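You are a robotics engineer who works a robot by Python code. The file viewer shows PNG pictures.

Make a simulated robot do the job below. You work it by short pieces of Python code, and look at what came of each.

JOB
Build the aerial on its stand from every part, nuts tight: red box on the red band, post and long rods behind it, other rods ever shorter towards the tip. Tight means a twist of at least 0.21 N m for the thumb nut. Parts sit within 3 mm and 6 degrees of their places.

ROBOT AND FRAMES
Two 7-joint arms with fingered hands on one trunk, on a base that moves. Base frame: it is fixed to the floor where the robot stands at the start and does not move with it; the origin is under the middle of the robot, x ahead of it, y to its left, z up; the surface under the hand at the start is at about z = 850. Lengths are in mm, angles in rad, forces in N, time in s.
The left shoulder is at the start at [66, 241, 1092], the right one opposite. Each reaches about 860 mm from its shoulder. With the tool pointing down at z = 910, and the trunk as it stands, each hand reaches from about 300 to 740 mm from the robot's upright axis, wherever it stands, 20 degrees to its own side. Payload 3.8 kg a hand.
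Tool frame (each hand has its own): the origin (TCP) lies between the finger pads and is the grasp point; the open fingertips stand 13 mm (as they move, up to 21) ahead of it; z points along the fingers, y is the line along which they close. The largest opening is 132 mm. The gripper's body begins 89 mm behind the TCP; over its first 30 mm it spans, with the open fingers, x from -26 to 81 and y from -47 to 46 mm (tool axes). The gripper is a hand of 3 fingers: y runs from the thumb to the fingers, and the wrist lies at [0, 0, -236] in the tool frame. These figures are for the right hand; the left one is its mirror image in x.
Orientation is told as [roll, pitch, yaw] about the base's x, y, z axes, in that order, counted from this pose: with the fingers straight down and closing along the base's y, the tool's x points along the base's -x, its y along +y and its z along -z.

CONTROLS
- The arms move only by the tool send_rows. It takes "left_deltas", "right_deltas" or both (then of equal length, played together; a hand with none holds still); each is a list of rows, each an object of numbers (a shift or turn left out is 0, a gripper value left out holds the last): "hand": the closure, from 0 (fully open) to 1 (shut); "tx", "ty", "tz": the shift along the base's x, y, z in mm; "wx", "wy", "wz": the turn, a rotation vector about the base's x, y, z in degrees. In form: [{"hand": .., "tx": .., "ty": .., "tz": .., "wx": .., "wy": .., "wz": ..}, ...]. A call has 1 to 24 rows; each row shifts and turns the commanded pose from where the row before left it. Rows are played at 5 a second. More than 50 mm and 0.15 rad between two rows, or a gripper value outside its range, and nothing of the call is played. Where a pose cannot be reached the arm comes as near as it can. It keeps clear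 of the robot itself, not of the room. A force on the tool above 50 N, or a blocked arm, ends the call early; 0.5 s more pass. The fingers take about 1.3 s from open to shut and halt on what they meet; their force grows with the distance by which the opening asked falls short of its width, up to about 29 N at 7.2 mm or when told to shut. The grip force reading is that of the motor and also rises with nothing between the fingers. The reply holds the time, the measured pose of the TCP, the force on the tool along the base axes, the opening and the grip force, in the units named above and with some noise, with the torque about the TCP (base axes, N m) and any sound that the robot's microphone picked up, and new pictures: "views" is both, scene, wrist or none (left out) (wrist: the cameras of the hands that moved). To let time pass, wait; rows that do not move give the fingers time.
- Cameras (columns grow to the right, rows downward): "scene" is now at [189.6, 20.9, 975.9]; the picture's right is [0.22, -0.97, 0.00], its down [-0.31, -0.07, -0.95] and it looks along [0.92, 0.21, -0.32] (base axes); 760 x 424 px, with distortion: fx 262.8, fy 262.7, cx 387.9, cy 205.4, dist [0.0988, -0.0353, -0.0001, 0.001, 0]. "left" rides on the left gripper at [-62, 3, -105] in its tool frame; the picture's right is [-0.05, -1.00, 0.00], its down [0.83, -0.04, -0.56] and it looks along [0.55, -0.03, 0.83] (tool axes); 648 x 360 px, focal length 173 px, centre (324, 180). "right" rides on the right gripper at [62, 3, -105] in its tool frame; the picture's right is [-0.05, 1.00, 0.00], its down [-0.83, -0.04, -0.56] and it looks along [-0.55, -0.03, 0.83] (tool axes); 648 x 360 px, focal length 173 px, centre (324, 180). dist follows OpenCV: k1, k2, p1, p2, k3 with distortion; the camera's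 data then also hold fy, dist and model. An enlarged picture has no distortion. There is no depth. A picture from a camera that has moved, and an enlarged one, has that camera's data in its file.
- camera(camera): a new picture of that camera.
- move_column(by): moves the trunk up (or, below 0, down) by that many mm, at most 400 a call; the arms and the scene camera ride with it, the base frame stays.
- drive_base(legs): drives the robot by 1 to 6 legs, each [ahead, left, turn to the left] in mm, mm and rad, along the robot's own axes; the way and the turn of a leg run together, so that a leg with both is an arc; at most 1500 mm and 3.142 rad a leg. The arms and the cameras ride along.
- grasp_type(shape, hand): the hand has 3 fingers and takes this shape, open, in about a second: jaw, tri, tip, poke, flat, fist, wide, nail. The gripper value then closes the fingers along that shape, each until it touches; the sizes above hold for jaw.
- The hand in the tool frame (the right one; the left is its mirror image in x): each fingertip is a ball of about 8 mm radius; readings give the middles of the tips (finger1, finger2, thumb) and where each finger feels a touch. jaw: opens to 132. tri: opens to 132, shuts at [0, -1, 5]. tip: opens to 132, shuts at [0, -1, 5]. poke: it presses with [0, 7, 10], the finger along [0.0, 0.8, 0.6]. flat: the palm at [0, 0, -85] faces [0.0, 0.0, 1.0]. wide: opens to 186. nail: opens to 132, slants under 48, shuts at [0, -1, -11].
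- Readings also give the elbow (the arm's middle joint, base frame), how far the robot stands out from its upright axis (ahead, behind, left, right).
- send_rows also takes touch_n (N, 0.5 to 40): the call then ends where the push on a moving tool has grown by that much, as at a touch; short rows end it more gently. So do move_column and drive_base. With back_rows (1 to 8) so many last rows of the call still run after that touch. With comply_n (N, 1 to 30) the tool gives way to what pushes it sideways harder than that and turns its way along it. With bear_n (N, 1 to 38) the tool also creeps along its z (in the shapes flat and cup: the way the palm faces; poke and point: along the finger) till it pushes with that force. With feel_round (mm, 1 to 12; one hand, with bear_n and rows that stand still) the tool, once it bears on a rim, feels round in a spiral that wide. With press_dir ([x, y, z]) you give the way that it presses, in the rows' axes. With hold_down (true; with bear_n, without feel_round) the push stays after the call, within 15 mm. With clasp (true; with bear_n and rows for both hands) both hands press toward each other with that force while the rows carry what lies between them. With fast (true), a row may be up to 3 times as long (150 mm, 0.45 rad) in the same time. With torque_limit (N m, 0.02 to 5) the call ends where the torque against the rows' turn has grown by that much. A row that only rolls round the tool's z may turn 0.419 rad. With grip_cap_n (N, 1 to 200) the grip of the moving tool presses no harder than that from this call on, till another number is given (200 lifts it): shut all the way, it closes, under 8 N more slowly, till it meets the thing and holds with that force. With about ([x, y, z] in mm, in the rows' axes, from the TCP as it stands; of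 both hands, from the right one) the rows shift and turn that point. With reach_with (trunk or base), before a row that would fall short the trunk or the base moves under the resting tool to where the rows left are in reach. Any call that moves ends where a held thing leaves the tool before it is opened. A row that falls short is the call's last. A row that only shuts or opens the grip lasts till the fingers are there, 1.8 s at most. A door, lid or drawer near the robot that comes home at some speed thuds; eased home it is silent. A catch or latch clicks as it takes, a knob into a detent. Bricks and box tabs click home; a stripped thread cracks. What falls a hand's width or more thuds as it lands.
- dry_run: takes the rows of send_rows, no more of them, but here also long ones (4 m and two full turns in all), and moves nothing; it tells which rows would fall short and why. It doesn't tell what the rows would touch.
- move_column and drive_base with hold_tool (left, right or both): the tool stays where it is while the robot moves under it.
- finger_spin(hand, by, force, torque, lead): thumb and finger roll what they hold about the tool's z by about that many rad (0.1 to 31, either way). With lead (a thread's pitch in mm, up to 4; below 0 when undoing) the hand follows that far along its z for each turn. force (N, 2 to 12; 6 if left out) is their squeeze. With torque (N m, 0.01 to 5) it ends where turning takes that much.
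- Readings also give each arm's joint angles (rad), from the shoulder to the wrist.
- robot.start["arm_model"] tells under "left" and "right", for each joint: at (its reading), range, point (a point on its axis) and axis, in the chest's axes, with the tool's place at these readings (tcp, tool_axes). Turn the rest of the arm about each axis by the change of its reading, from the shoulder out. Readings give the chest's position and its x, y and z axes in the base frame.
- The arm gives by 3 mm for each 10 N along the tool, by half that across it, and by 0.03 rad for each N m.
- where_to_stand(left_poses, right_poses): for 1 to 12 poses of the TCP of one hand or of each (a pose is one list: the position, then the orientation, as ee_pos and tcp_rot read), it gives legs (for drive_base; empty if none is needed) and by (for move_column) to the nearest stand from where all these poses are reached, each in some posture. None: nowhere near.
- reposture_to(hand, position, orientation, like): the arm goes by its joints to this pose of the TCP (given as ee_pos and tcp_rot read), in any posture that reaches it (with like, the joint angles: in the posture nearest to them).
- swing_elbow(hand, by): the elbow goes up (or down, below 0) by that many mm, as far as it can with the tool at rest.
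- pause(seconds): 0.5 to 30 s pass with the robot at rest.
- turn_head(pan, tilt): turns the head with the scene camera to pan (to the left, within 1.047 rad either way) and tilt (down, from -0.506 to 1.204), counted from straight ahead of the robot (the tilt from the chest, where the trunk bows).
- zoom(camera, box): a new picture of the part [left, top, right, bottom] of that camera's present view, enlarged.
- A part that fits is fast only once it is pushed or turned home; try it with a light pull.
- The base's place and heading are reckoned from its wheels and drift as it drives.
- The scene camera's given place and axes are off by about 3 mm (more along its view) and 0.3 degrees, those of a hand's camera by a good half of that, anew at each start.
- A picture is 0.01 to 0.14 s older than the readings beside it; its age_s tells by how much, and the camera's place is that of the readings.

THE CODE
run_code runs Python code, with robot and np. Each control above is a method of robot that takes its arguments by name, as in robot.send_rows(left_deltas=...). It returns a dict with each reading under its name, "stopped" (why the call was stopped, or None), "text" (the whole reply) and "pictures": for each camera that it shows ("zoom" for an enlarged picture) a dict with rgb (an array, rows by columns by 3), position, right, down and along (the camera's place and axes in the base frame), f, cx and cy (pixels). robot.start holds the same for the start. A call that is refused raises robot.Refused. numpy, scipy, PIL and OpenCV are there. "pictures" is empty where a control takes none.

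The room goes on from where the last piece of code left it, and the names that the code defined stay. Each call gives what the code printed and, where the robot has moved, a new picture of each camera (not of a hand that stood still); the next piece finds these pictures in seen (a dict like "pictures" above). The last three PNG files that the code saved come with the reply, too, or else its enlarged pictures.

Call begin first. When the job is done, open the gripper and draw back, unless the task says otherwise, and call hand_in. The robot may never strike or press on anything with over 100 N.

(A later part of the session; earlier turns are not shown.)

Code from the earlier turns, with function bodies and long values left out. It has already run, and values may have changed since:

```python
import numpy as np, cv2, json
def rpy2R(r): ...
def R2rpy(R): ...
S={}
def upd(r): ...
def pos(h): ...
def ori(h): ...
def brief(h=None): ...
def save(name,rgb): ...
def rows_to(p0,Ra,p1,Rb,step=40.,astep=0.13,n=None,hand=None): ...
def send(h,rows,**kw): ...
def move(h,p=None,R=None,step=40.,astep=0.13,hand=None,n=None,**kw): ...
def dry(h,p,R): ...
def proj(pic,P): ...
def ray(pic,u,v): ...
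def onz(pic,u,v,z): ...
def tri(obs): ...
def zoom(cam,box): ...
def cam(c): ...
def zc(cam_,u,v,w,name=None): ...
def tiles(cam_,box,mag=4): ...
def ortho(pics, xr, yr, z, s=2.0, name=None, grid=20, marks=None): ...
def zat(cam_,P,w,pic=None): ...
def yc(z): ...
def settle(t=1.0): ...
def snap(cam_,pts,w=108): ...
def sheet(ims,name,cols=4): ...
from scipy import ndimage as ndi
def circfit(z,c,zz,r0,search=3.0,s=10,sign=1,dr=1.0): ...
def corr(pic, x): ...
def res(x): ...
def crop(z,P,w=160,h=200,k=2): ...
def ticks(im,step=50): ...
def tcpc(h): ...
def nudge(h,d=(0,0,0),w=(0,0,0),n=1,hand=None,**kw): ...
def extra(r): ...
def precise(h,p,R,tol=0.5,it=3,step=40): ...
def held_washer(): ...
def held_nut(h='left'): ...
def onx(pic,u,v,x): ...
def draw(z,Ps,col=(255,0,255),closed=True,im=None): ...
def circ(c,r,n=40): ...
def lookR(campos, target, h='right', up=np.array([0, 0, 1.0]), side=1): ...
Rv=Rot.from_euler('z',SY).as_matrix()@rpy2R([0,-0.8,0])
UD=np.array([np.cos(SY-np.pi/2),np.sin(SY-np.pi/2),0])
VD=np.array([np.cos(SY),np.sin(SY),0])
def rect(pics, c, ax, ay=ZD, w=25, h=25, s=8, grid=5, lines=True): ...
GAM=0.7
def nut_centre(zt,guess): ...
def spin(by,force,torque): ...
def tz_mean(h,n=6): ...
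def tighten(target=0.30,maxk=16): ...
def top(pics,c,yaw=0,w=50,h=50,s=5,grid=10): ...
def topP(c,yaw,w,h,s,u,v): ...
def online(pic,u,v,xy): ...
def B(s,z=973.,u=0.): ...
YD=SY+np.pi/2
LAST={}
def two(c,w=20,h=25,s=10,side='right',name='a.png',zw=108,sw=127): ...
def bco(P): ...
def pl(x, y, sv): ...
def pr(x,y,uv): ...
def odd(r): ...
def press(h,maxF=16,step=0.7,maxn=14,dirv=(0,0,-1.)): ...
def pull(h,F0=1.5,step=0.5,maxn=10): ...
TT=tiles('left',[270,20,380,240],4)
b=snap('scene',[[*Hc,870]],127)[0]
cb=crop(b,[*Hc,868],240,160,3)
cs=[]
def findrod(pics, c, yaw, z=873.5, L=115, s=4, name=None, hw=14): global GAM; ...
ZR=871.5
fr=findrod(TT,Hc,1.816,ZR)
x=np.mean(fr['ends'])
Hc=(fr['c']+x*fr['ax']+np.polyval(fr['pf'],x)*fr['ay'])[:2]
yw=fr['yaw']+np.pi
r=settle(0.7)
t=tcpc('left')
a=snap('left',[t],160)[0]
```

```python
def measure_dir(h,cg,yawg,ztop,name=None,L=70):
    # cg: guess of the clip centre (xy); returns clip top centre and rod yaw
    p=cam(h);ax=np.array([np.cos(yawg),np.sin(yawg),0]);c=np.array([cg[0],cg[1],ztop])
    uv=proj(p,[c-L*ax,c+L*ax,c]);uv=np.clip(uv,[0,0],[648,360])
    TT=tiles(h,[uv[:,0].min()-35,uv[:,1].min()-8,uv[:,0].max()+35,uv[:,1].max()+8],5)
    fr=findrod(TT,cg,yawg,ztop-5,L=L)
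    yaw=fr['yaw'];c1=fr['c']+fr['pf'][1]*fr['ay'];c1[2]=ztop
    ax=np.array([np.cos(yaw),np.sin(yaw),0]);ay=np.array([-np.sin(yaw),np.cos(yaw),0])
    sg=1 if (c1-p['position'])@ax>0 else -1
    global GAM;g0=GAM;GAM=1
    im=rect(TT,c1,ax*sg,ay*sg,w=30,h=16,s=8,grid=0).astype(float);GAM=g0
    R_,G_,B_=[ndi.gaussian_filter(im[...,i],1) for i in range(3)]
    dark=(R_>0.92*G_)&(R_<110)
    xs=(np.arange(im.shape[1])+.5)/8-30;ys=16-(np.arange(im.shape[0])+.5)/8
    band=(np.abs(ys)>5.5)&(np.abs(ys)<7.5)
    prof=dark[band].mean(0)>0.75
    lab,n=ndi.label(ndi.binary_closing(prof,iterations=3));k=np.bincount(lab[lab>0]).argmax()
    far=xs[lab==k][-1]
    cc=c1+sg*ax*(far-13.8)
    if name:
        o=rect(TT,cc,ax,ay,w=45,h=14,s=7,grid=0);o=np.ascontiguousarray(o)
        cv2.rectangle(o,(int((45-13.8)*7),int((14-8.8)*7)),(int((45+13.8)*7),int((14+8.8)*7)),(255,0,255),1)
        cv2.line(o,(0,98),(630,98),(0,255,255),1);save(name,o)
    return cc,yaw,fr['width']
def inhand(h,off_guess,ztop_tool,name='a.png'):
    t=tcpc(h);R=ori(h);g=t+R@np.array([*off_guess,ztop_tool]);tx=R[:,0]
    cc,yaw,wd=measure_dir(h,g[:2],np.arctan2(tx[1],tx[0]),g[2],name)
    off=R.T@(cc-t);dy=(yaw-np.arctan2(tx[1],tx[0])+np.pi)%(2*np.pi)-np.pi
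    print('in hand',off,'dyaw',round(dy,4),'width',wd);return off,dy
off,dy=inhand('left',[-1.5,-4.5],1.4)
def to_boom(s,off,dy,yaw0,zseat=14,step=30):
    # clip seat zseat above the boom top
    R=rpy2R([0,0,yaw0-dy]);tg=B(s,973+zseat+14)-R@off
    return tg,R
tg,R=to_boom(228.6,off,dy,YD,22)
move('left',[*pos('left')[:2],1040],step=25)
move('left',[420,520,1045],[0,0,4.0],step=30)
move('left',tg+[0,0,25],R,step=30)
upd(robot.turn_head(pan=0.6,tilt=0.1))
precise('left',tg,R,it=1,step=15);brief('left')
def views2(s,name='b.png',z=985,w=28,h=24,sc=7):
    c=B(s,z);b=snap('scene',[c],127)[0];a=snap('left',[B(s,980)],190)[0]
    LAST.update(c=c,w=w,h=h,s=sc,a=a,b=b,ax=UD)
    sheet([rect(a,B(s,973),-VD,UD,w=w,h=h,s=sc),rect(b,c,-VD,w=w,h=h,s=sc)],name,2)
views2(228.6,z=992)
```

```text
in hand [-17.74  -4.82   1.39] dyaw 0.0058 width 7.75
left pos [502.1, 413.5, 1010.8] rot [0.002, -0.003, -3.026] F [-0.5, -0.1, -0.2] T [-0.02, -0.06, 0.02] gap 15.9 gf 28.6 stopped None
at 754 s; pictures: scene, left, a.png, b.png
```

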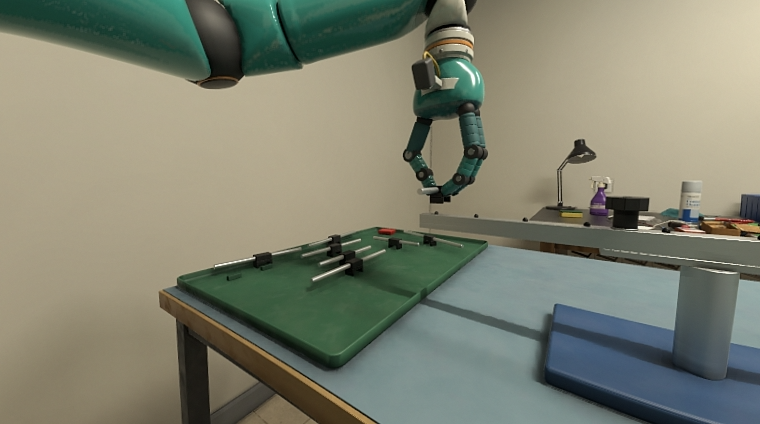

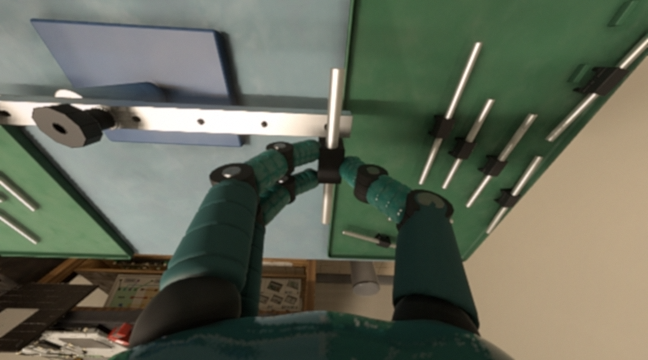

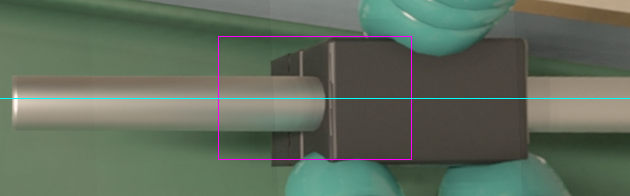

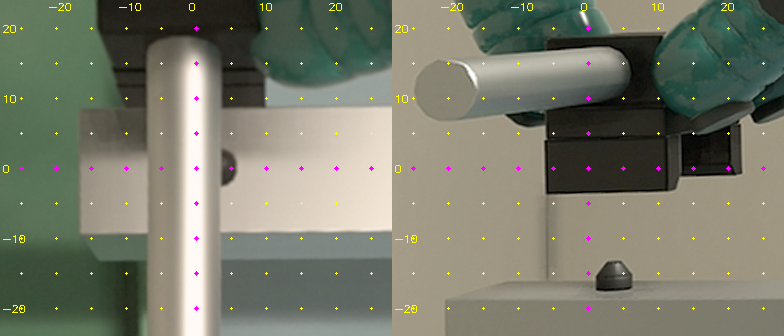

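```python
def measure_dir(h,cg,yawg,ztop,name=None,L=70):
    p=cam(h);ax=np.array([np.cos(yawg),np.sin(yawg),0]);c=np.array([cg[0],cg[1],ztop])
    uv=proj(p,[c-L*ax,c+L*ax,c]);uv=np.clip(uv,[0,0],[648,360])
    TT=tiles(h,[uv[:,0].min()-35,uv[:,1].min()-8,uv[:,0].max()+35,uv[:,1].max()+8],5)
    fr=findrod(TT,cg,yawg,ztop-5,L=L)
    yaw=fr['yaw'];c1=fr['c']+fr['pf'][1]*fr['ay'];c1[2]=ztop
    ax=np.array([np.cos(yaw),np.sin(yaw),0]);ay=np.array([-np.sin(yaw),np.cos(yaw),0])
    sg=1 if (c1-p['position'])@ax>0 else -1
    global GAM;g0=GAM;GAM=1
    im=rect(TT,c1,ax*sg,ay*sg,w=34,h=16,s=8,grid=0).astype(float);GAM=g0
    R_,G_,B_=[ndi.gaussian_filter(im[...,i],1) for i in range(3)]
    xs=(np.arange(im.shape[1])+.5)/8-34;ys=16-(np.arange(im.shape[0])+.5)/8
    # the rod is bright, the clip dark: far edge along the middle
    prof=R_[np.abs(ys)<2.5].mean(0)
    ref=np.median(prof[np.abs(xs)<5])
    g=np.gradient(ndi.gaussian_filter1d(np.log(prof+10),2));g[(xs<3)|(xs>26)]=0
    far=xs[g.argmax()]
    cc=c1+sg*ax*(far-13.8)
    if name:
        o=rect(TT,cc,ax,ay,w=45,h=14,s=7,grid=0);o=np.ascontiguousarray(o)
        cv2.rectangle(o,(int((45-13.8)*7),int((14-8.8)*7)),(int((45+13.8)*7),int((14+8.8)*7)),(255,0,255),1)
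        cv2.line(o,(0,98),(630,98),(0,255,255),1);save(name,o)
    return cc,yaw,fr['width']
PS=[50*k-175+0.4 for k in range(1,9)];print(PS)
off=np.array([-1.2,-4.8,1.4])
tg,R=to_boom(PS[7],off,dy,YD,14)
precise('left',tg,R,it=2,step=10)
views2(PS[7],z=985)
```

```text
[-124.6, -74.6, -24.6, 25.4, 75.4, 125.4, 175.4, 225.4]
at 758 s; pictures: scene, left, b.png
```

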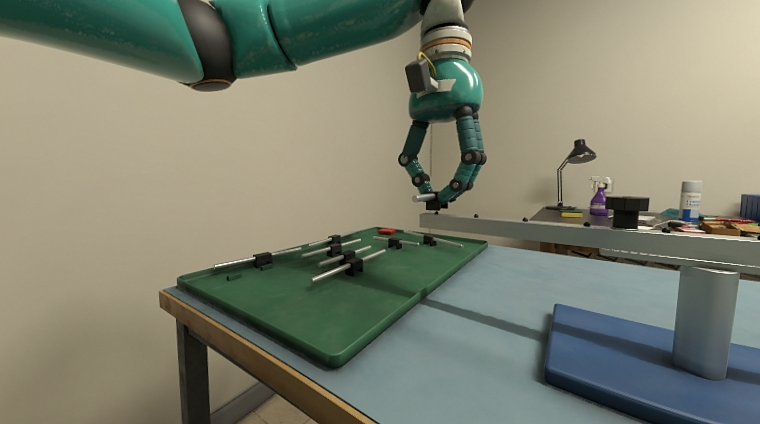

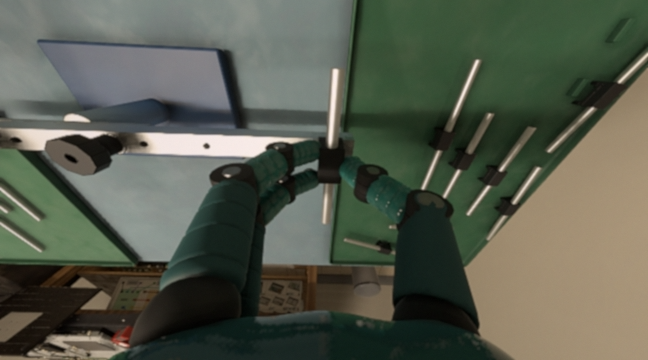

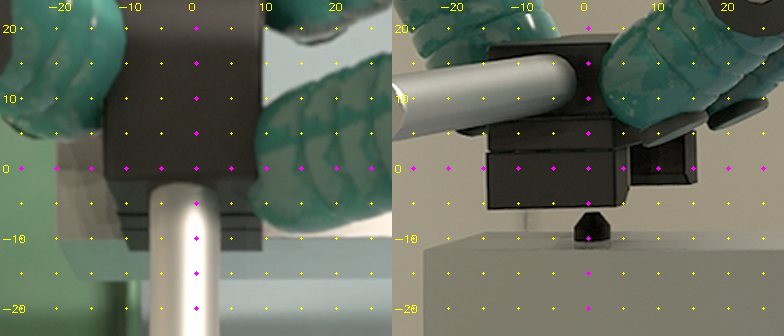

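```python
g1,g2=pr(487,208,-13.8),pr(615,204,-13.8);pp=pr(592,228,0);print(g1,g2,pp)
ds=(g1+g2)[1]/2-pp[1];roll=(g1[2]-g2[2])/(g1[1]-g2[1]);print(ds,roll)
def level_and_shift(ds,du,roll,piv):
    nudge('left',-ds*VD-du*UD,-roll*UD,about=(piv-tcpc('left')).tolist(),n=2);settle(0.6)
level_and_shift(ds,0.3,roll,B(PS[7],984))
def seat(h,dz,maxF=9,step=0.6):
    heard=[]
    r=nudge(h,[0,0,-dz],n=int(dz/0.8),touch_n=2.5);heard+=odd(r);r=settle(0.5);heard+=odd(r)
    print('touch',tcpc(h),S[h+'_mean force'])
    for k in range(14):
        if any('snap' in x or 'click' in x for x in heard): print('SNAP');return True
        r=nudge(h,[0,0,-step]);heard+=odd(r);r=settle(0.5);heard+=odd(r);F=np.array(S[h+'_mean force']);print(k,tcpc(h),F)
        if F[2]>maxF: break
    return any('snap' in x or 'click' in x for x in heard)
ok=seat('left',16);print(ok)
views2(PS[7],z=980,h=18)
```

```text
[-13.8  232.96   8.09] [-13.8  215.49   8.63] [ -0.   224.83   3.43]
-0.6026201796307475 -0.03125000000000015
STOPPED: stopped in row 20 (left hand): the force on the tool changed by as much as was asked; the commanded pose now lies on the row's line, as far along as the tool got
   >> ['heard: snap', "stopped in row 20 (left hand): the force on the tool changed by as much as was asked; the commanded pose now lies on the row's line, as far along as the tool got"]
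touch [484.35 407.69 989.49] [-1.99, -1.42, 0.23]
SNAP
True
at 765 s; pictures: scene, left, b.png
```

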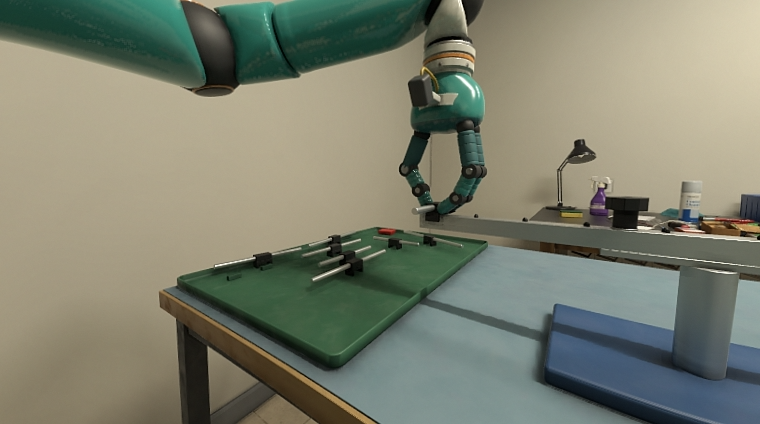

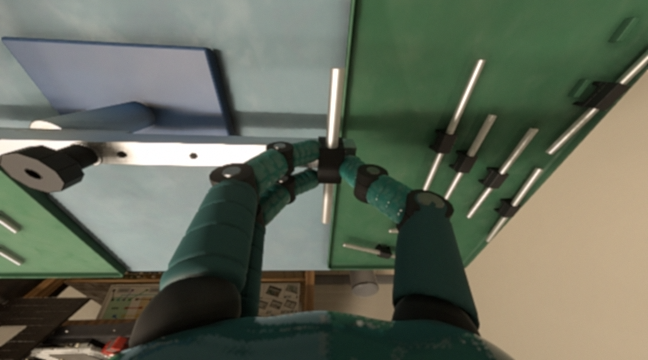

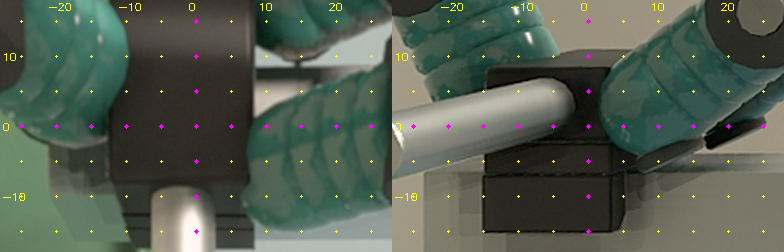

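```python
def finish(h,openc,Fp=5,up=50):
    for k in range(8):
        r=nudge(h,[0,0,-0.7]);odd(r);r=settle(0.5);odd(r);F=np.array(S[h+'_mean force'])
        if F[2]>Fp: break
    z0=tcpc(h)[2];print('pressed',round(z0,1),F)
    for k in range(12):
        r=nudge(h,[0,0,0.7]);odd(r);r=settle(0.5);odd(r);F=np.array(S[h+'_mean force'])
        if F[2]<-1.3: break
    print('pulled',round(tcpc(h)[2],1),F)
    held=F[2]<-1.3
    if not held: print('NOT HELD');return False
    nudge(h,[0,0,-0.7])
    r=send(h,[{'hand':openc}]);odd(r);settle(0.5)
    r=nudge(h,[0,0,up],n=5);odd(r);return True
finish('left',0.76,up=55)
DIR={'E':([514,626],0.115,5),'F':([487,578],0.131,1),'D':([533,693],0.086,3),'G':([404,741],-0.056,4),'C':([590,766],0.23,2),'B':([663,631],1.689,6),'A':([743,585],1.355,0)}
def hover(name,yawoff=np.pi,xoff=0,z=925):
    c,yaw,k=DIR[name];c=np.array(c,float);ax=np.array([np.cos(yaw),np.sin(yaw)])
    P=np.r_[c+xoff*ax,z];o=[0,0,yaw+yawoff]
    t=dry('left',P-[0,0,z-875],o)
    print(t[:260])
    return P,o
for n_ in DIR: print(n_,end=' ');hover(n_)
```

```text
pressed 988.2 [0.41 1.05 6.36]
pulled 989.0 [ 0.09 -0.24 -2.28]
E every row is in reach
left fingertips at the last pose, as now bent (base frame): [[504.0, 601.0, 870.0], [528.0, 603.0, 870.0], [511.0, 650.0, 871.0]]
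F every row is in reach
left fingertips at the last pose, as now bent (base frame): [[478.0, 553.0, 870.0], [501.0, 555.0, 870.0], [483.0, 602.0, 871.0]]
D every row is in reach
left fingertips at the last pose, as now bent (base frame): [[522.0, 669.0, 870.0], [546.0, 670.0, 870.0], [530.0, 718.0, 871.0]]
G every row is in reach
left fingertips at the last pose, as now bent (base frame): [[390.0, 718.0, 870.0], [414.0, 716.0, 870.0], [405.0, 766.0, 871.0]]
C left hand would fall short: row 5 (row 5: the arm is stretched; short by 19.0 mm and 0.0 rad; the last pose is in reach with the trunk moved by -50.0 mm; with reach_with the robot looks for a place from which the rows are in reach)
left fingertips at the last 
B left hand would fall short: row 6 (row 6: the arm is stretched; short by 22.0 mm and 0.105 rad; the last pose is in reach with the trunk moved by -50.0 mm; with reach_with the robot looks for a place from which the rows are in reach)
left fingertips at the las
A left hand would fall short: row 4, 5 (row 4: the arm is stretched; short by 25.0 mm and 0.087 rad; no clear posture reaches the last pose from here; it does with the base 200.0 mm ahead and 0.0 to the left; with reach_with the robot looks for a place from whic
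at 777 s; pictures: scene, left
```

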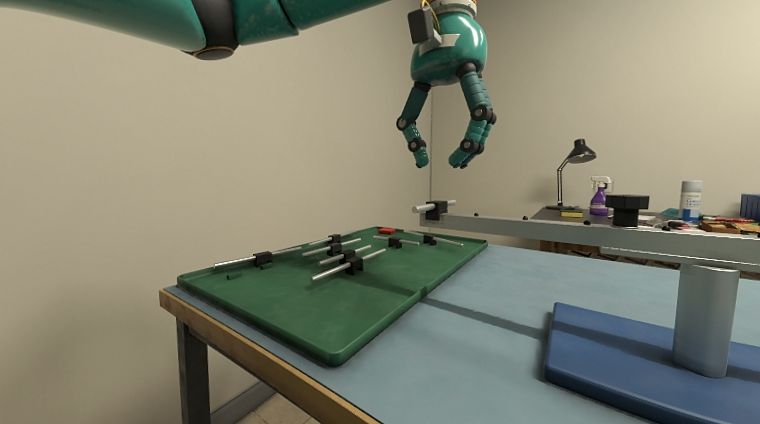

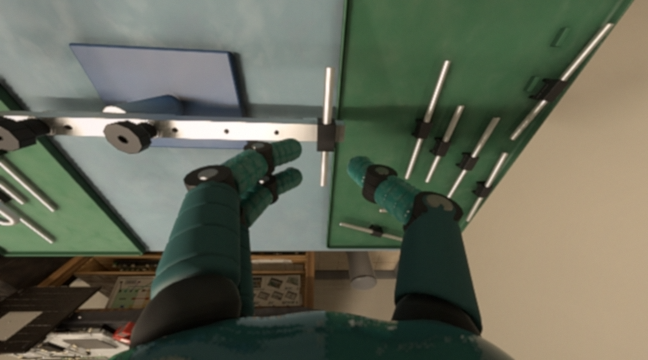

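```python
ZT=876.5
def look_dir(name,yawoff=np.pi,xoff=0.,pitch=0.,z=920):
    c,yaw,k=DIR[name];c=np.array(c,float);ax=np.array([np.cos(yaw),np.sin(yaw)])
    P=np.r_[c+xoff*ax,z];o=[0,0,yaw+yawoff]
    if pos('left')[2]<1035: move('left',[*pos('left')[:2],1045])
    move('left',[*P[:2],1045],o,step=35)
    send('left',[{'hand':0.7}])
    precise('left',P,o,it=1,step=25)
    cc,yw,wd=measure_dir('left',c,yaw,ZT,'a.png');print(name,cc,yw,wd)
    DIR[name]=(cc[:2].tolist(),yw,k);return cc,yw
def grab_dir(name,yawoff=np.pi,xoff=0.,closure=0.8,ztcp=876.5):
    c,yaw,k=DIR[name];c=np.array(c,float);ax=np.array([np.cos(yaw),np.sin(yaw)])
    o=[0,0,yaw+yawoff];P=np.r_[c+xoff*ax,ztcp+20]
    send('left',[{'hand':closure}])
    precise('left',P,o,it=2,step=15)
    t=tcpc('left');r=nudge('left',[0,0,ztcp-t[2]],n=8,touch_n=2);settle(0.7);t=tcpc('left');print('at',t,'want',P[:2])
    if r['stopped']: return None
    if abs(t[2]-ztcp)>0.7: nudge('left',[0,0,ztcp-t[2]]);settle(0.6);t=tcpc('left')
    r=send('left',[{'hand':1.0}],grip_cap_n=200);r=settle(0.5);brief('left');extra(r)
    t=tcpc('left');g=ori('left').T@(np.r_[c,ZT]-t)
    nudge('left',[0,0,35],n=6);r=settle(0.7);extra(r);odd(r)
    return inhand('left',g[:2],g[2],'b.png')
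look_dir('E');
```

```text
E [512.8  627.79 876.5 ] 0.12171663779264603 7.75
at 783 s; pictures: scene, left, a.png
```

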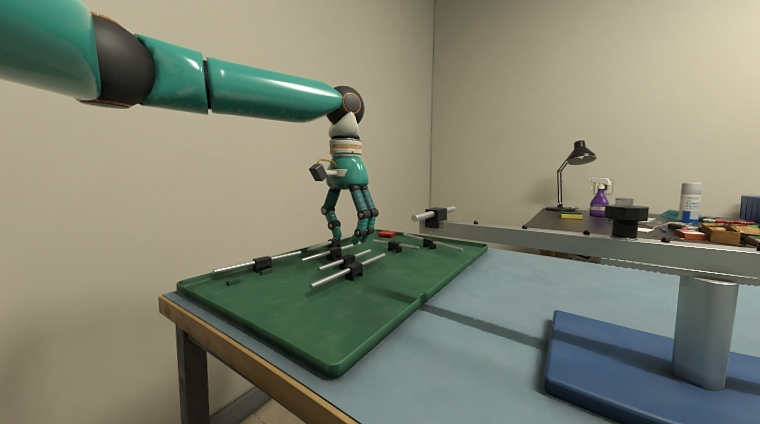

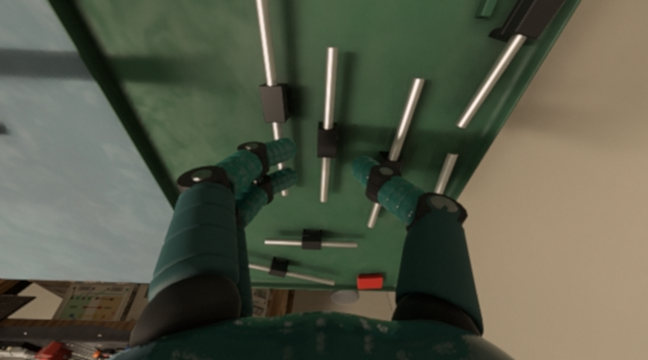

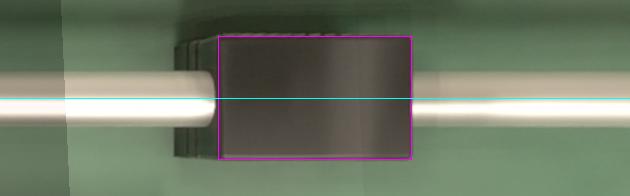

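```python
res_=grab_dir('E')
def carry(k,off,dy,yaw0=None,zs=14):
    yaw0=YD if yaw0 is None else yaw0
    tg,R=to_boom(PS[k],off,dy,yaw0,zs)
    move('left',[*pos('left')[:2],1065],step=25)
    move('left',[tg[0],tg[1],1065],R,step=30,astep=0.11)
    d=B(PS[k])-cam('scene')['position'];pan=np.arctan2(d[1],d[0])-S['robot x, y, heading'][2]
    upd(robot.turn_head(pan=float(pan),tilt=0.1))
    precise('left',tg+[0,0,16],R,it=1,step=15)
    precise('left',tg,R,it=2,step=6);brief('left')
    views2(PS[k],z=985,name='c.png')
if res_:
    off,dy=res_;carry(5,off,dy)
```

```text
at [513.33 628.   875.39] want [512.8  627.79]
left pos [513.6, 626.8, 877.4] rot [0.0, -0.005, -3.022] F [0.8, -0.1, 1.4] T [0.01, 0.02, 0.01] gap 13.6 gf 29.3 stopped None
['left_touch: [[-11.7, 8.5, 5.6], [11.6, 8.9, 5.3], [0.0, -9.0, 4.3]]']
['left_touch: [[-12.2, 9.5, 5.4], [11.5, 9.1, 4.7], [0.1, -8.6, 3.9]]']
Traceback (most recent call last):
  File "code87", line 23, in grab_dir
    return inhand('left',g[:2],g[2],'b.png')
  File "code83", line 28, in inhand
    cc,yaw,wd=measure_dir(h,g[:2],np.arctan2(tx[1],tx[0]),g[2],name)
              ~~~~~~~~~~~^^^^^^^^^^^^^^^^^^^^^^^^^^^^^^^^^^^^^^^^^^^
  File "code84", line 6, in measure_dir
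    fr=findrod(TT,cg,yawg,ztop-5,L=L)
  File "code81", line 23, in findrod
    pf=np.polyfit(xs[ok],yc_[ok],1);ok=ok&(np.abs(np.polyval(pf,xs)-yc_)<0.5*(3-it))
TypeError: expected non-empty vector for x
at 796 s; pictures: scene, left, 1246_zoom.png, 1247_zoom.png, 1248_zoom.png
```

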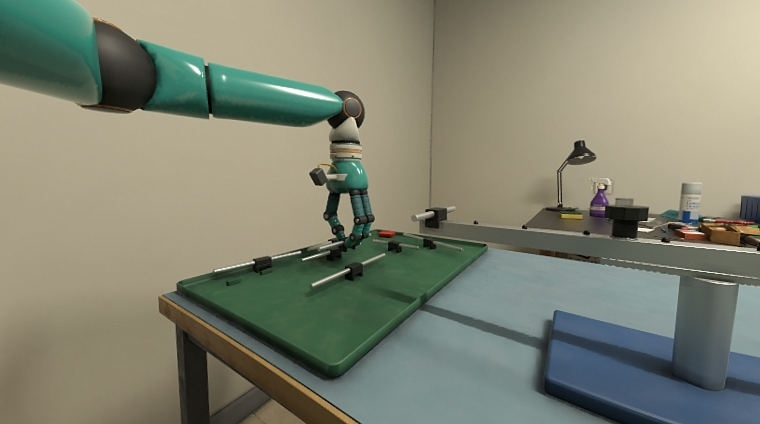

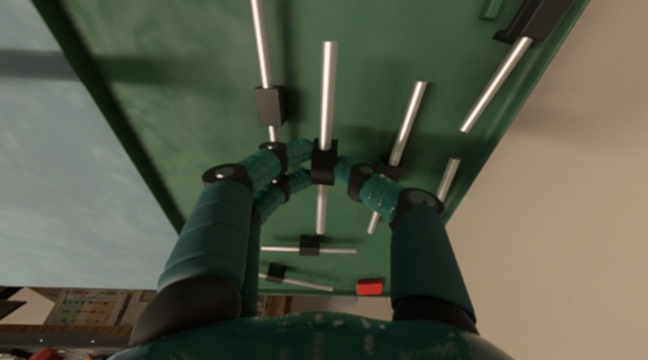

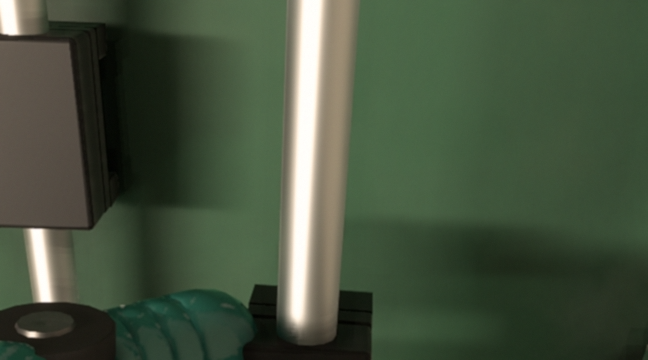

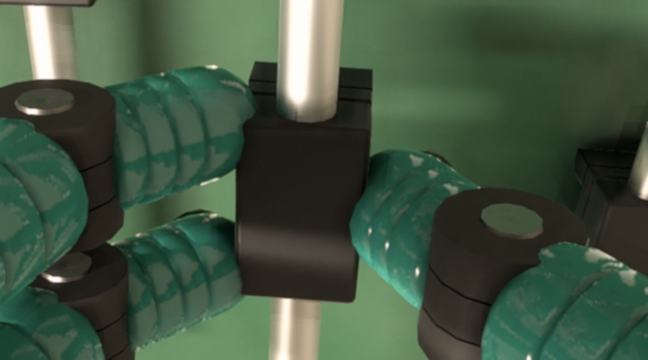

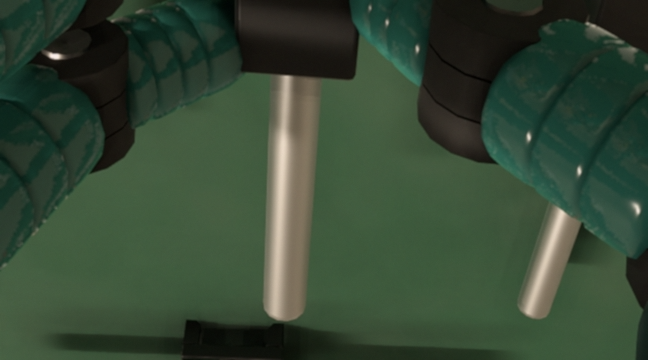

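```python
def findrod(pics,c,yaw,z=871.5,L=115,s=4,name=None,hw=10,skip=19):
    ax=np.array([np.cos(yaw),np.sin(yaw),0]);ay=np.array([-np.sin(yaw),np.cos(yaw),0]);c=np.array([c[0],c[1],z])
    global GAM;g0=GAM;GAM=1
    im=rect(pics,c,ax,ay,w=L,h=hw+6,s=s,grid=0).astype(float);GAM=g0
    R_,G_,B_=[ndi.gaussian_filter(im[...,i],1) for i in range(3)]
    m=(R_>0.88*G_)&(G_>40)
    xs=(np.arange(im.shape[1])+.5)/s-L;ys=hw+6-(np.arange(im.shape[0])+.5)/s
    X=[];Y=[];Wd=[]
    for j,x in enumerate(xs):
        if abs(x)<skip: continue
        lab,n=ndi.label(m[:,j]);best=None
        for k in range(1,n+1):
            yy=ys[lab==k];w=len(yy)/s
            if 6.3<w<9.3 and abs(yy.mean())<hw and (best is None or abs(yy.mean())<abs(best[0])): best=(yy.mean(),w)
        if best: X.append(x);Y.append(best[0]);Wd.append(best[1])
    X,Y,Wd=map(np.array,(X,Y,Wd));ok=np.abs(Y-np.median(Y))<4
    for it in range(4):
        pf=np.polyfit(X[ok],Y[ok],1);ok=np.abs(np.polyval(pf,X)-Y)<0.4*(4-it)
    return dict(yaw=yaw+np.arctan(pf[0]),c=c,ax=ax,ay=ay,pf=pf,ends=(X[ok][0],X[ok][-1]),width=(float(np.median(Wd[ok])),int(ok.sum()),float(X[ok][0]),float(X[ok][-1])))
off,dy=inhand('left',[-0.5,0],0.0,'b.png')
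carry(5,off,dy)
```

```text
in hand [-0.99  0.39  0.  ] dyaw 0.008 width (8.25, 408, -69.875, 69.875)
Traceback (most recent call last):
  File "code89", line 22, in <module>
    carry(5,off,dy)
    ^^^^^
NameError: name 'carry' is not defined
at 796 s; pictures: b.png
```

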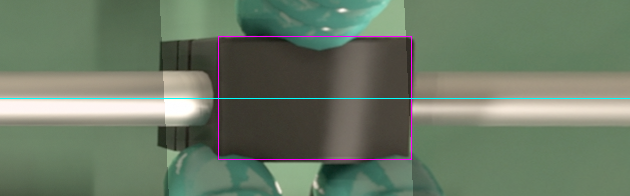

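```python
def carry(k,off,dy,yaw0=None,zs=14):
    yaw0=YD if yaw0 is None else yaw0
    tg,R=to_boom(PS[k],off,dy,yaw0,zs)
    move('left',[*pos('left')[:2],1065],step=25)
    move('left',[tg[0],tg[1],1065],R,step=30,astep=0.11)
    d=B(PS[k])-cam('scene')['position'];pan=np.arctan2(d[1],d[0])-S['robot x, y, heading'][2]
    upd(robot.turn_head(pan=float(pan),tilt=0.1))
    precise('left',tg+[0,0,16],R,it=1,step=15)
    precise('left',tg,R,it=2,step=6);brief('left')
    views2(PS[k],z=985,name='c.png')
carry(5,off,dy)
```

```text
left pos [495.3, 312.2, 1000.9] rot [-0.003, 0.0, -3.032] F [-1.6, 0.4, 0.2] T [0.02, 0.01, -0.02] gap 13.5 gf 28.9 stopped None
at 809 s; pictures: scene, left, c.png
```

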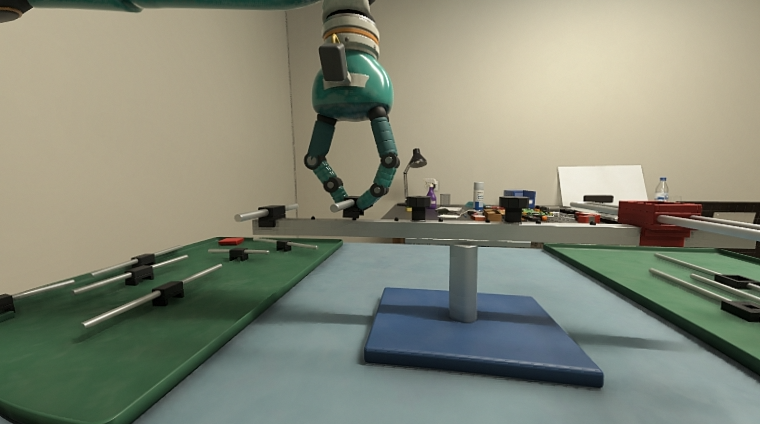

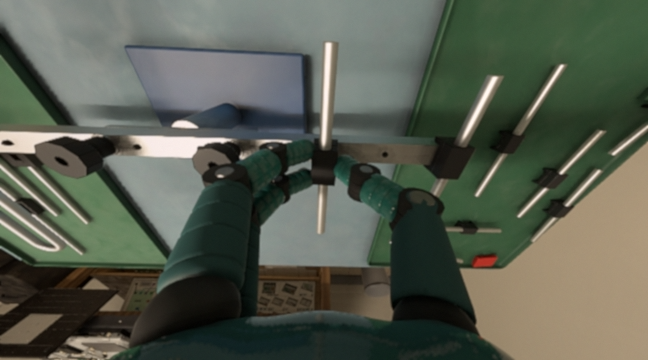

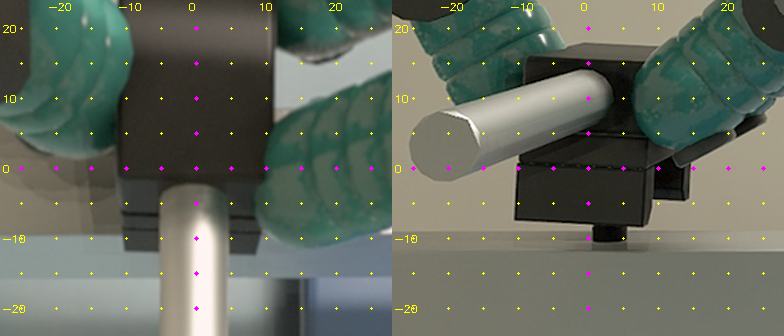

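```python
def fix(k,p1,p2,pip,du=0.):
    g1,g2=pr(*p1,-13.8+du),pr(*p2,-13.8+du);pp=pr(*pip,0)
    ds=(g1+g2)[1]/2-pp[1];roll=(g1[2]-g2[2])/(g1[1]-g2[1]);print('ds',round(ds,2),'roll',round(roll,3),'w',round(g1[1]-g2[1],1),'z',round((g1+g2)[2]/2,1),'pip',pp)
    # ds is that of the legs' lower edge: turn about it
    level_and_shift(ds,du,roll,B(PS[k],973+(g1+g2)[2]/2))
fix(5,(515,220),(644,226),(607,235),0.0)
ok=seat('left',16)
views2(PS[5],z=980,h=18)
```

```text
ds 0.1 roll 0.047 w 17.6 z 6.3 pip [  0.   122.69   2.43]
STOPPED: stopped in row 16 (left hand): the force on the tool changed by as much as was asked; the commanded pose now lies on the row's line, as far along as the tool got
   >> ["stopped in row 16 (left hand): the force on the tool changed by as much as was asked; the commanded pose now lies on the row's line, as far along as the tool got"]
touch [494.97 313.94 989.83] [0.33, -0.7, 0.93]
0 [494.97 313.94 989.83] [-0.14 -0.47  0.61]
1 [494.97 313.74 989.33] [ 0.32 -0.78  1.46]
2 [494.69 312.8  990.57] [ 0.35 -1.76  2.92]
3 [495.77 312.68 990.17] [-0.94 -1.7   3.18]
4 [495.75 312.92 990.19] [ 0.01 -1.15  4.88]
5 [494.98 313.14 989.25] [ 0.46 -2.18  4.51]
6 [495.56 313.1  990.39] [ 0.64 -1.06  6.63]
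7 [495.56 313.   990.39] [ 0.84 -0.63  7.15]
   >> ['heard: snap']
8 [494.97 312.08 987.49] [ 0.23 -2.34  7.38]
SNAP
at 822 s; pictures: scene, left, b.png
```

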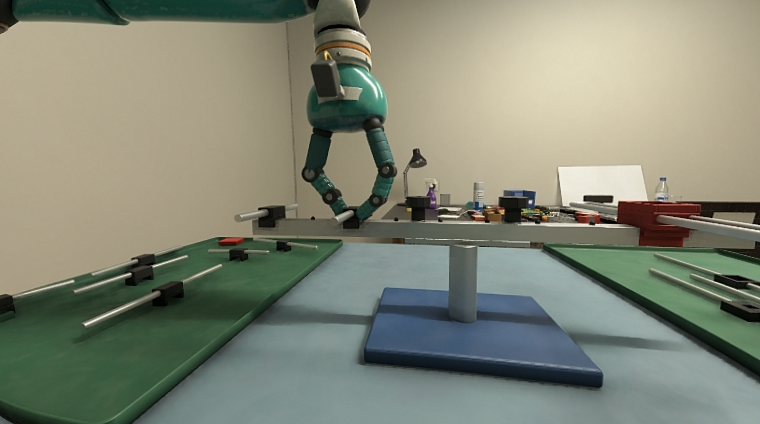

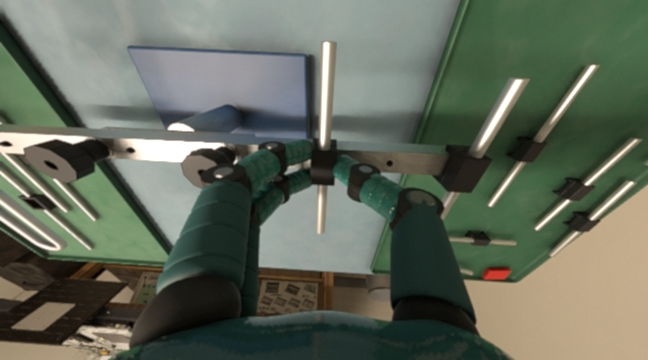

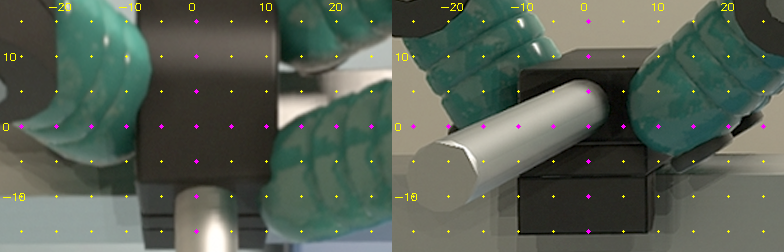

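```python
finish('left',0.78,Fp=3,up=60)
look_dir('F',xoff=20);
```

```text
pressed 987.5 [-1.53 -1.62  8.63]
pulled 989.0 [ 1.34 -3.37 -1.74]
F [486.33 579.35 876.5 ] 0.14007473438739382 (8.25, 408, -69.875, 69.875)
at 840 s; pictures: scene, left, a.png
```

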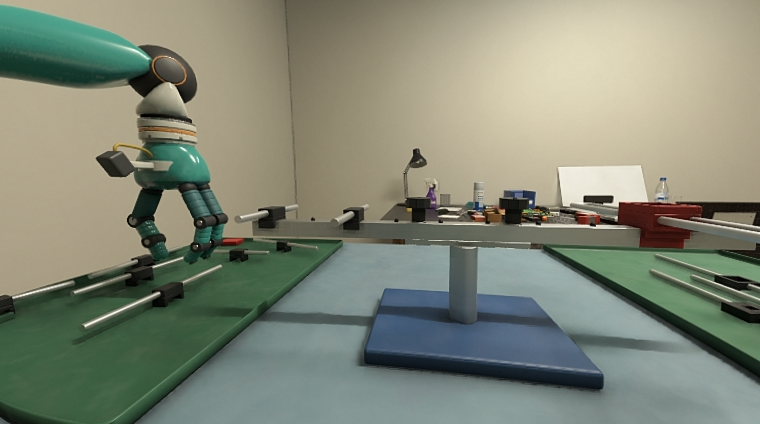

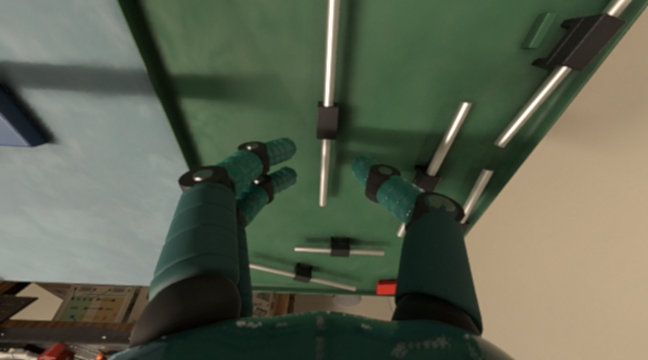

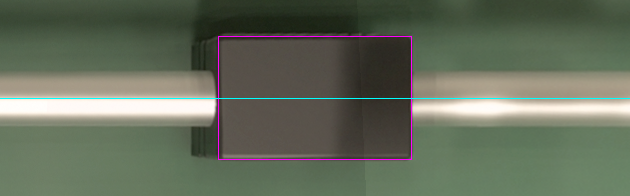

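```python
res_=grab_dir('F',xoff=39,closure=0.82,ztcp=876.0)
upd(robot.turn_head(pan=0.85,tilt=0.25))
t=tcpc('left');save('c.png',zat('scene',t+[-39,0,-10],127)['rgb'])
```

```text
at [525.33 585.68 877.58] want [524.95 584.8 ]
left pos [524.8, 585.5, 876.0] rot [0.002, -0.01, -2.996] F [0.1, 0.2, -0.2] T [0.0, 0.01, -0.01] gap 3.9 gf 28.9 stopped None
['left_touch: [[-11.7, 5.4, 3.7], [11.4, 5.1, 2.4], [0.2, -0.9, 2.8]]']
['left_touch: [[-10.8, 5.3, 3.2], [12.1, 6.2, 1.3], [0.4, -1.5, 1.8]]']
in hand [-37.03   2.22  -0.25] dyaw -0.006 width (8.25, 234, -47.875, 69.875)
at 854 s; pictures: scene, left, b.png, c.png
```

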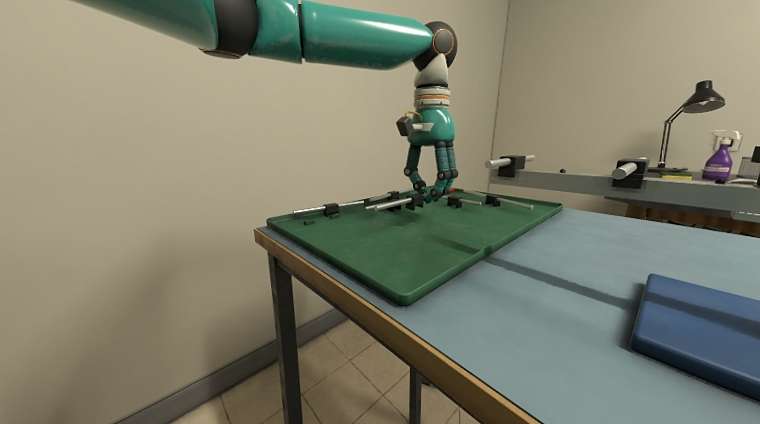

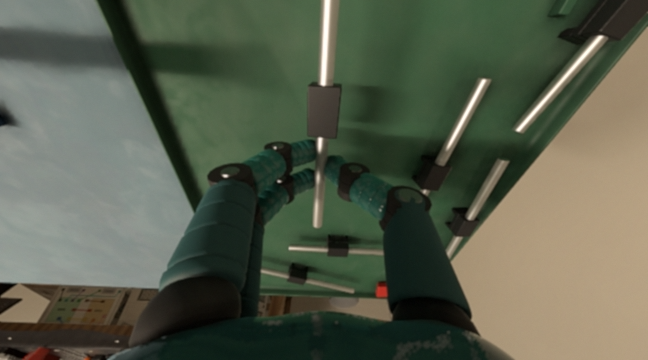

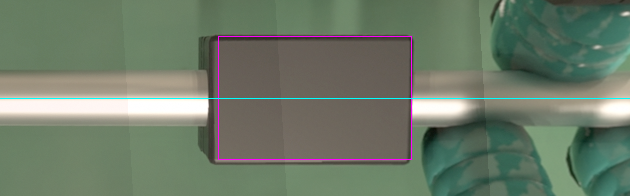

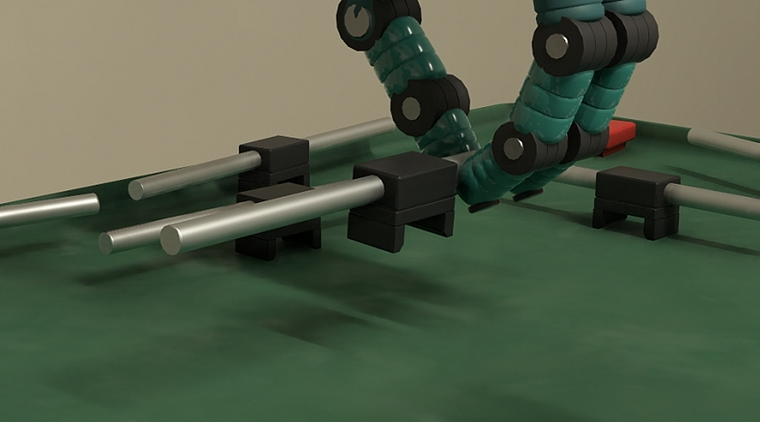

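```python
off,dy=res_;off=off+[-0.5,0,-2.5]
move('right',B(-330,1035),Rv,step=30)
carry(1,off,dy,zs=20)
def sideview(k,z=1000,name='b.png',w=105):
    p=cam('right');uv=proj(p,[B(PS[k],z,-w),B(PS[k],z,w),B(PS[k],z+22),B(PS[k],z-22)])
    TT=tiles('right',[uv[:,0].min(),uv[:,1].min(),uv[:,0].max(),uv[:,1].max()],6)
    save(name,rect(TT,B(PS[k],z),UD,w=w,h=22,s=4.5,grid=10))
sideview(1)
```

```text
STOPPED: stopped in row 7 (left hand): the held thing left the tool; the commanded pose is now the measured one
left pos [555.0, 122.6, 1003.4] rot [0.002, -0.001, -3.015] F [-0.8, 0.9, -0.7] T [-0.04, 0.0, 0.01] gap 0.0 gf 29.5 stopped None
at 871 s; pictures: scene, right, left, c.png, b.png
```

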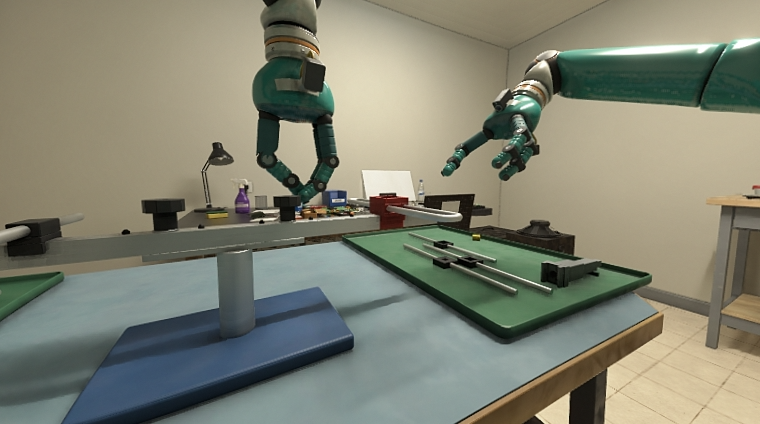

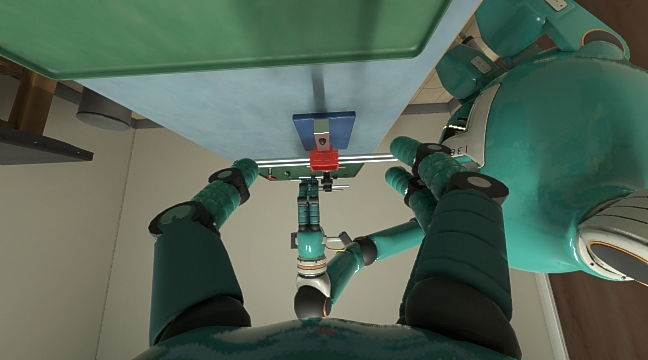

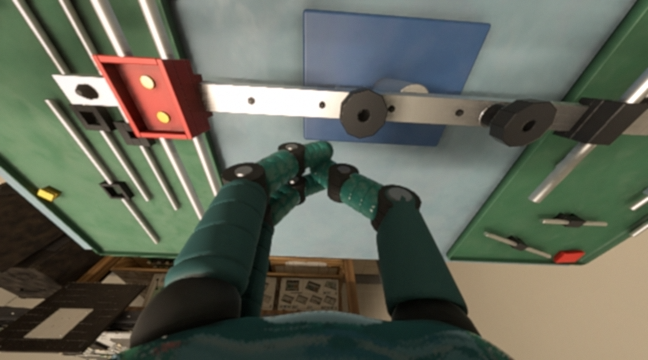

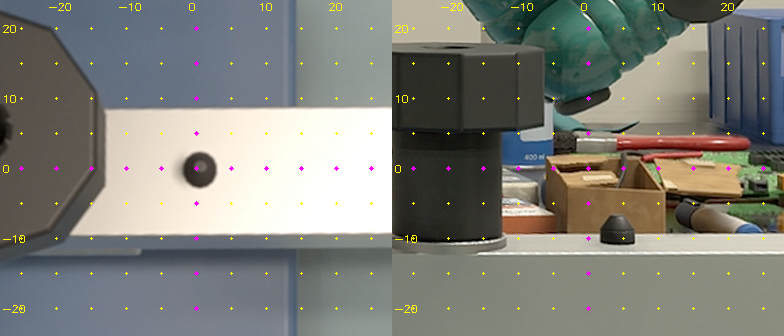

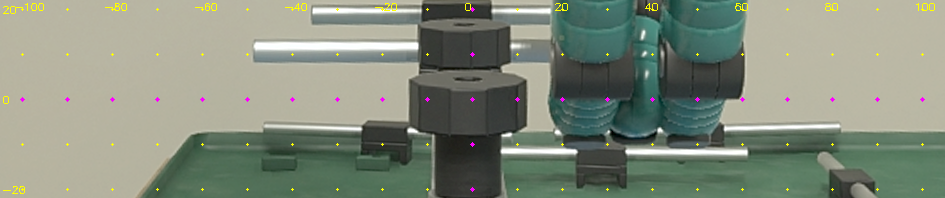

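```python
class Lost(Exception): pass
def send(h,rows,**kw):
    r=None
    for i in range(0,len(rows),24):
        r=upd(robot.send_rows(**{h+'_deltas':rows[i:i+24]},**kw))
        if r['stopped']:
            print('STOPPED:',r['stopped'][:110])
            if 'left the tool' in r['stopped']: odd(r);raise Lost(r['stopped'])
            if 'touch_n' not in kw and 'torque_limit' not in kw and 'bear_n' not in kw: odd(r);raise Lost(r['stopped'])
            break
    return r
nudge('left',[0,0,60],n=3)
send('left',[{'hand':0.0}])
move('left',[530,620,1060],[0,0.25,YD],step=35);settle(1)
upd(robot.turn_head(pan=0.85,tilt=0.25))
TT=tiles('left',[200,0,450,260],3)
ortho(TT,(300,820),(420,820),871.5,1.7,'a.png',grid=40);
```

```text
at 879 s; pictures: scene, left, a.png
```

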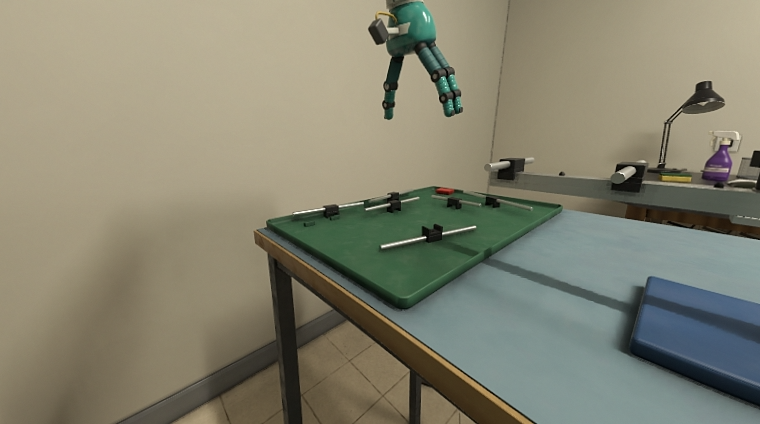

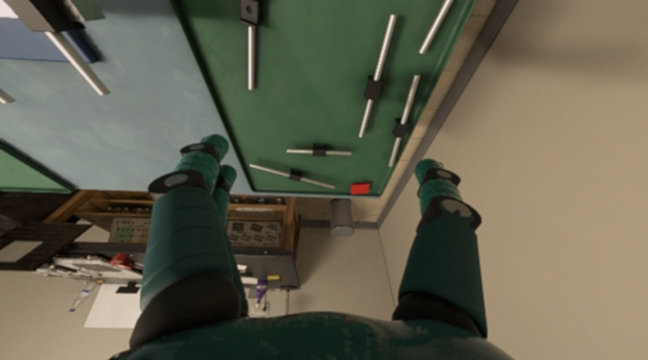

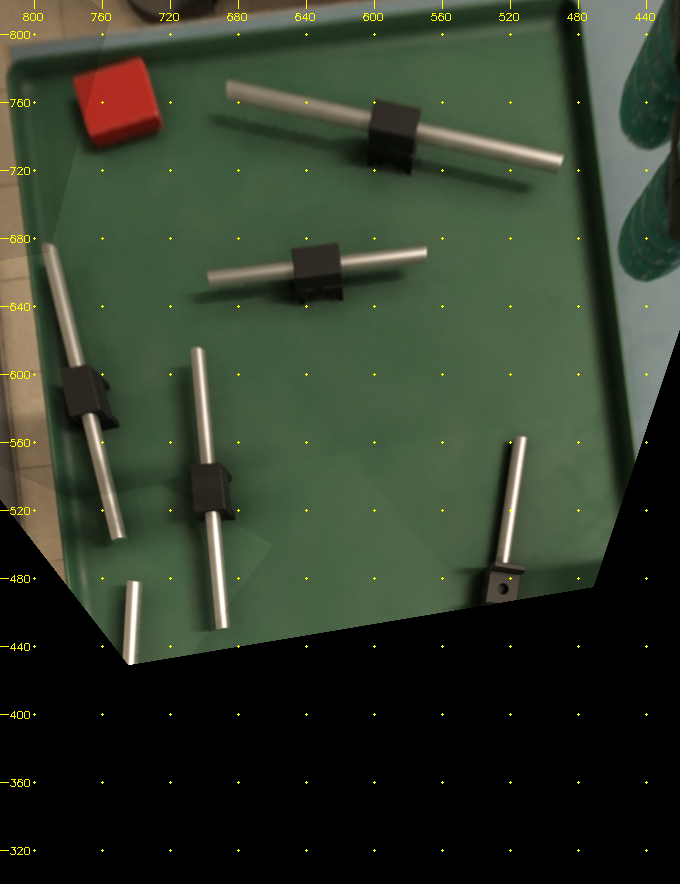

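```python
look_dir('D',xoff=20)
c,yaw,k=DIR['D'];c=np.array(c);ax=np.array([np.cos(yaw),np.sin(yaw)]);o=[0,0,yaw+np.pi]
def touches(h='left'):
    r=upd(robot.pause(seconds=0.5));l=[x for x in r['text'].split('\n') if x.startswith(h+'_touch')];return (l[0][len(h)+8:] if l else None)
send('left',[{'hand':0.86}]);settle(0.5);print(S['left_fingertips'])
P=np.r_[c+39*ax,895];precise('left',P,o,it=2,step=15)
t=tcpc('left');nudge('left',[0,0,876.5-t[2]],n=8,touch_n=2);settle(0.7);print(tcpc('left'),S['left_ee_pos'],S['left_fingertips'])
t=tcpc('left');a=snap('left',[t+[0,0,-5]],120)[0]
save('b.png',top(a,[t[0],t[1],871.5],yaw,25,25,8,5))
```

```text
D [532.26 695.91 876.5 ] 0.0932307086050703 (8.25, 408, -69.875, 69.875)
[[-13.1, 16.5, 4.4], [12.2, 16.8, 4.7], [-0.5, -18.3, 4.8]]
[571.55 698.91 876.23] [572.7, 698.8, 876.2] [[-13.1, 16.5, 4.4], [12.2, 16.8, 4.7], [-0.5, -18.3, 4.8]]
at 894 s; pictures: scene, left, a.png, b.png
```

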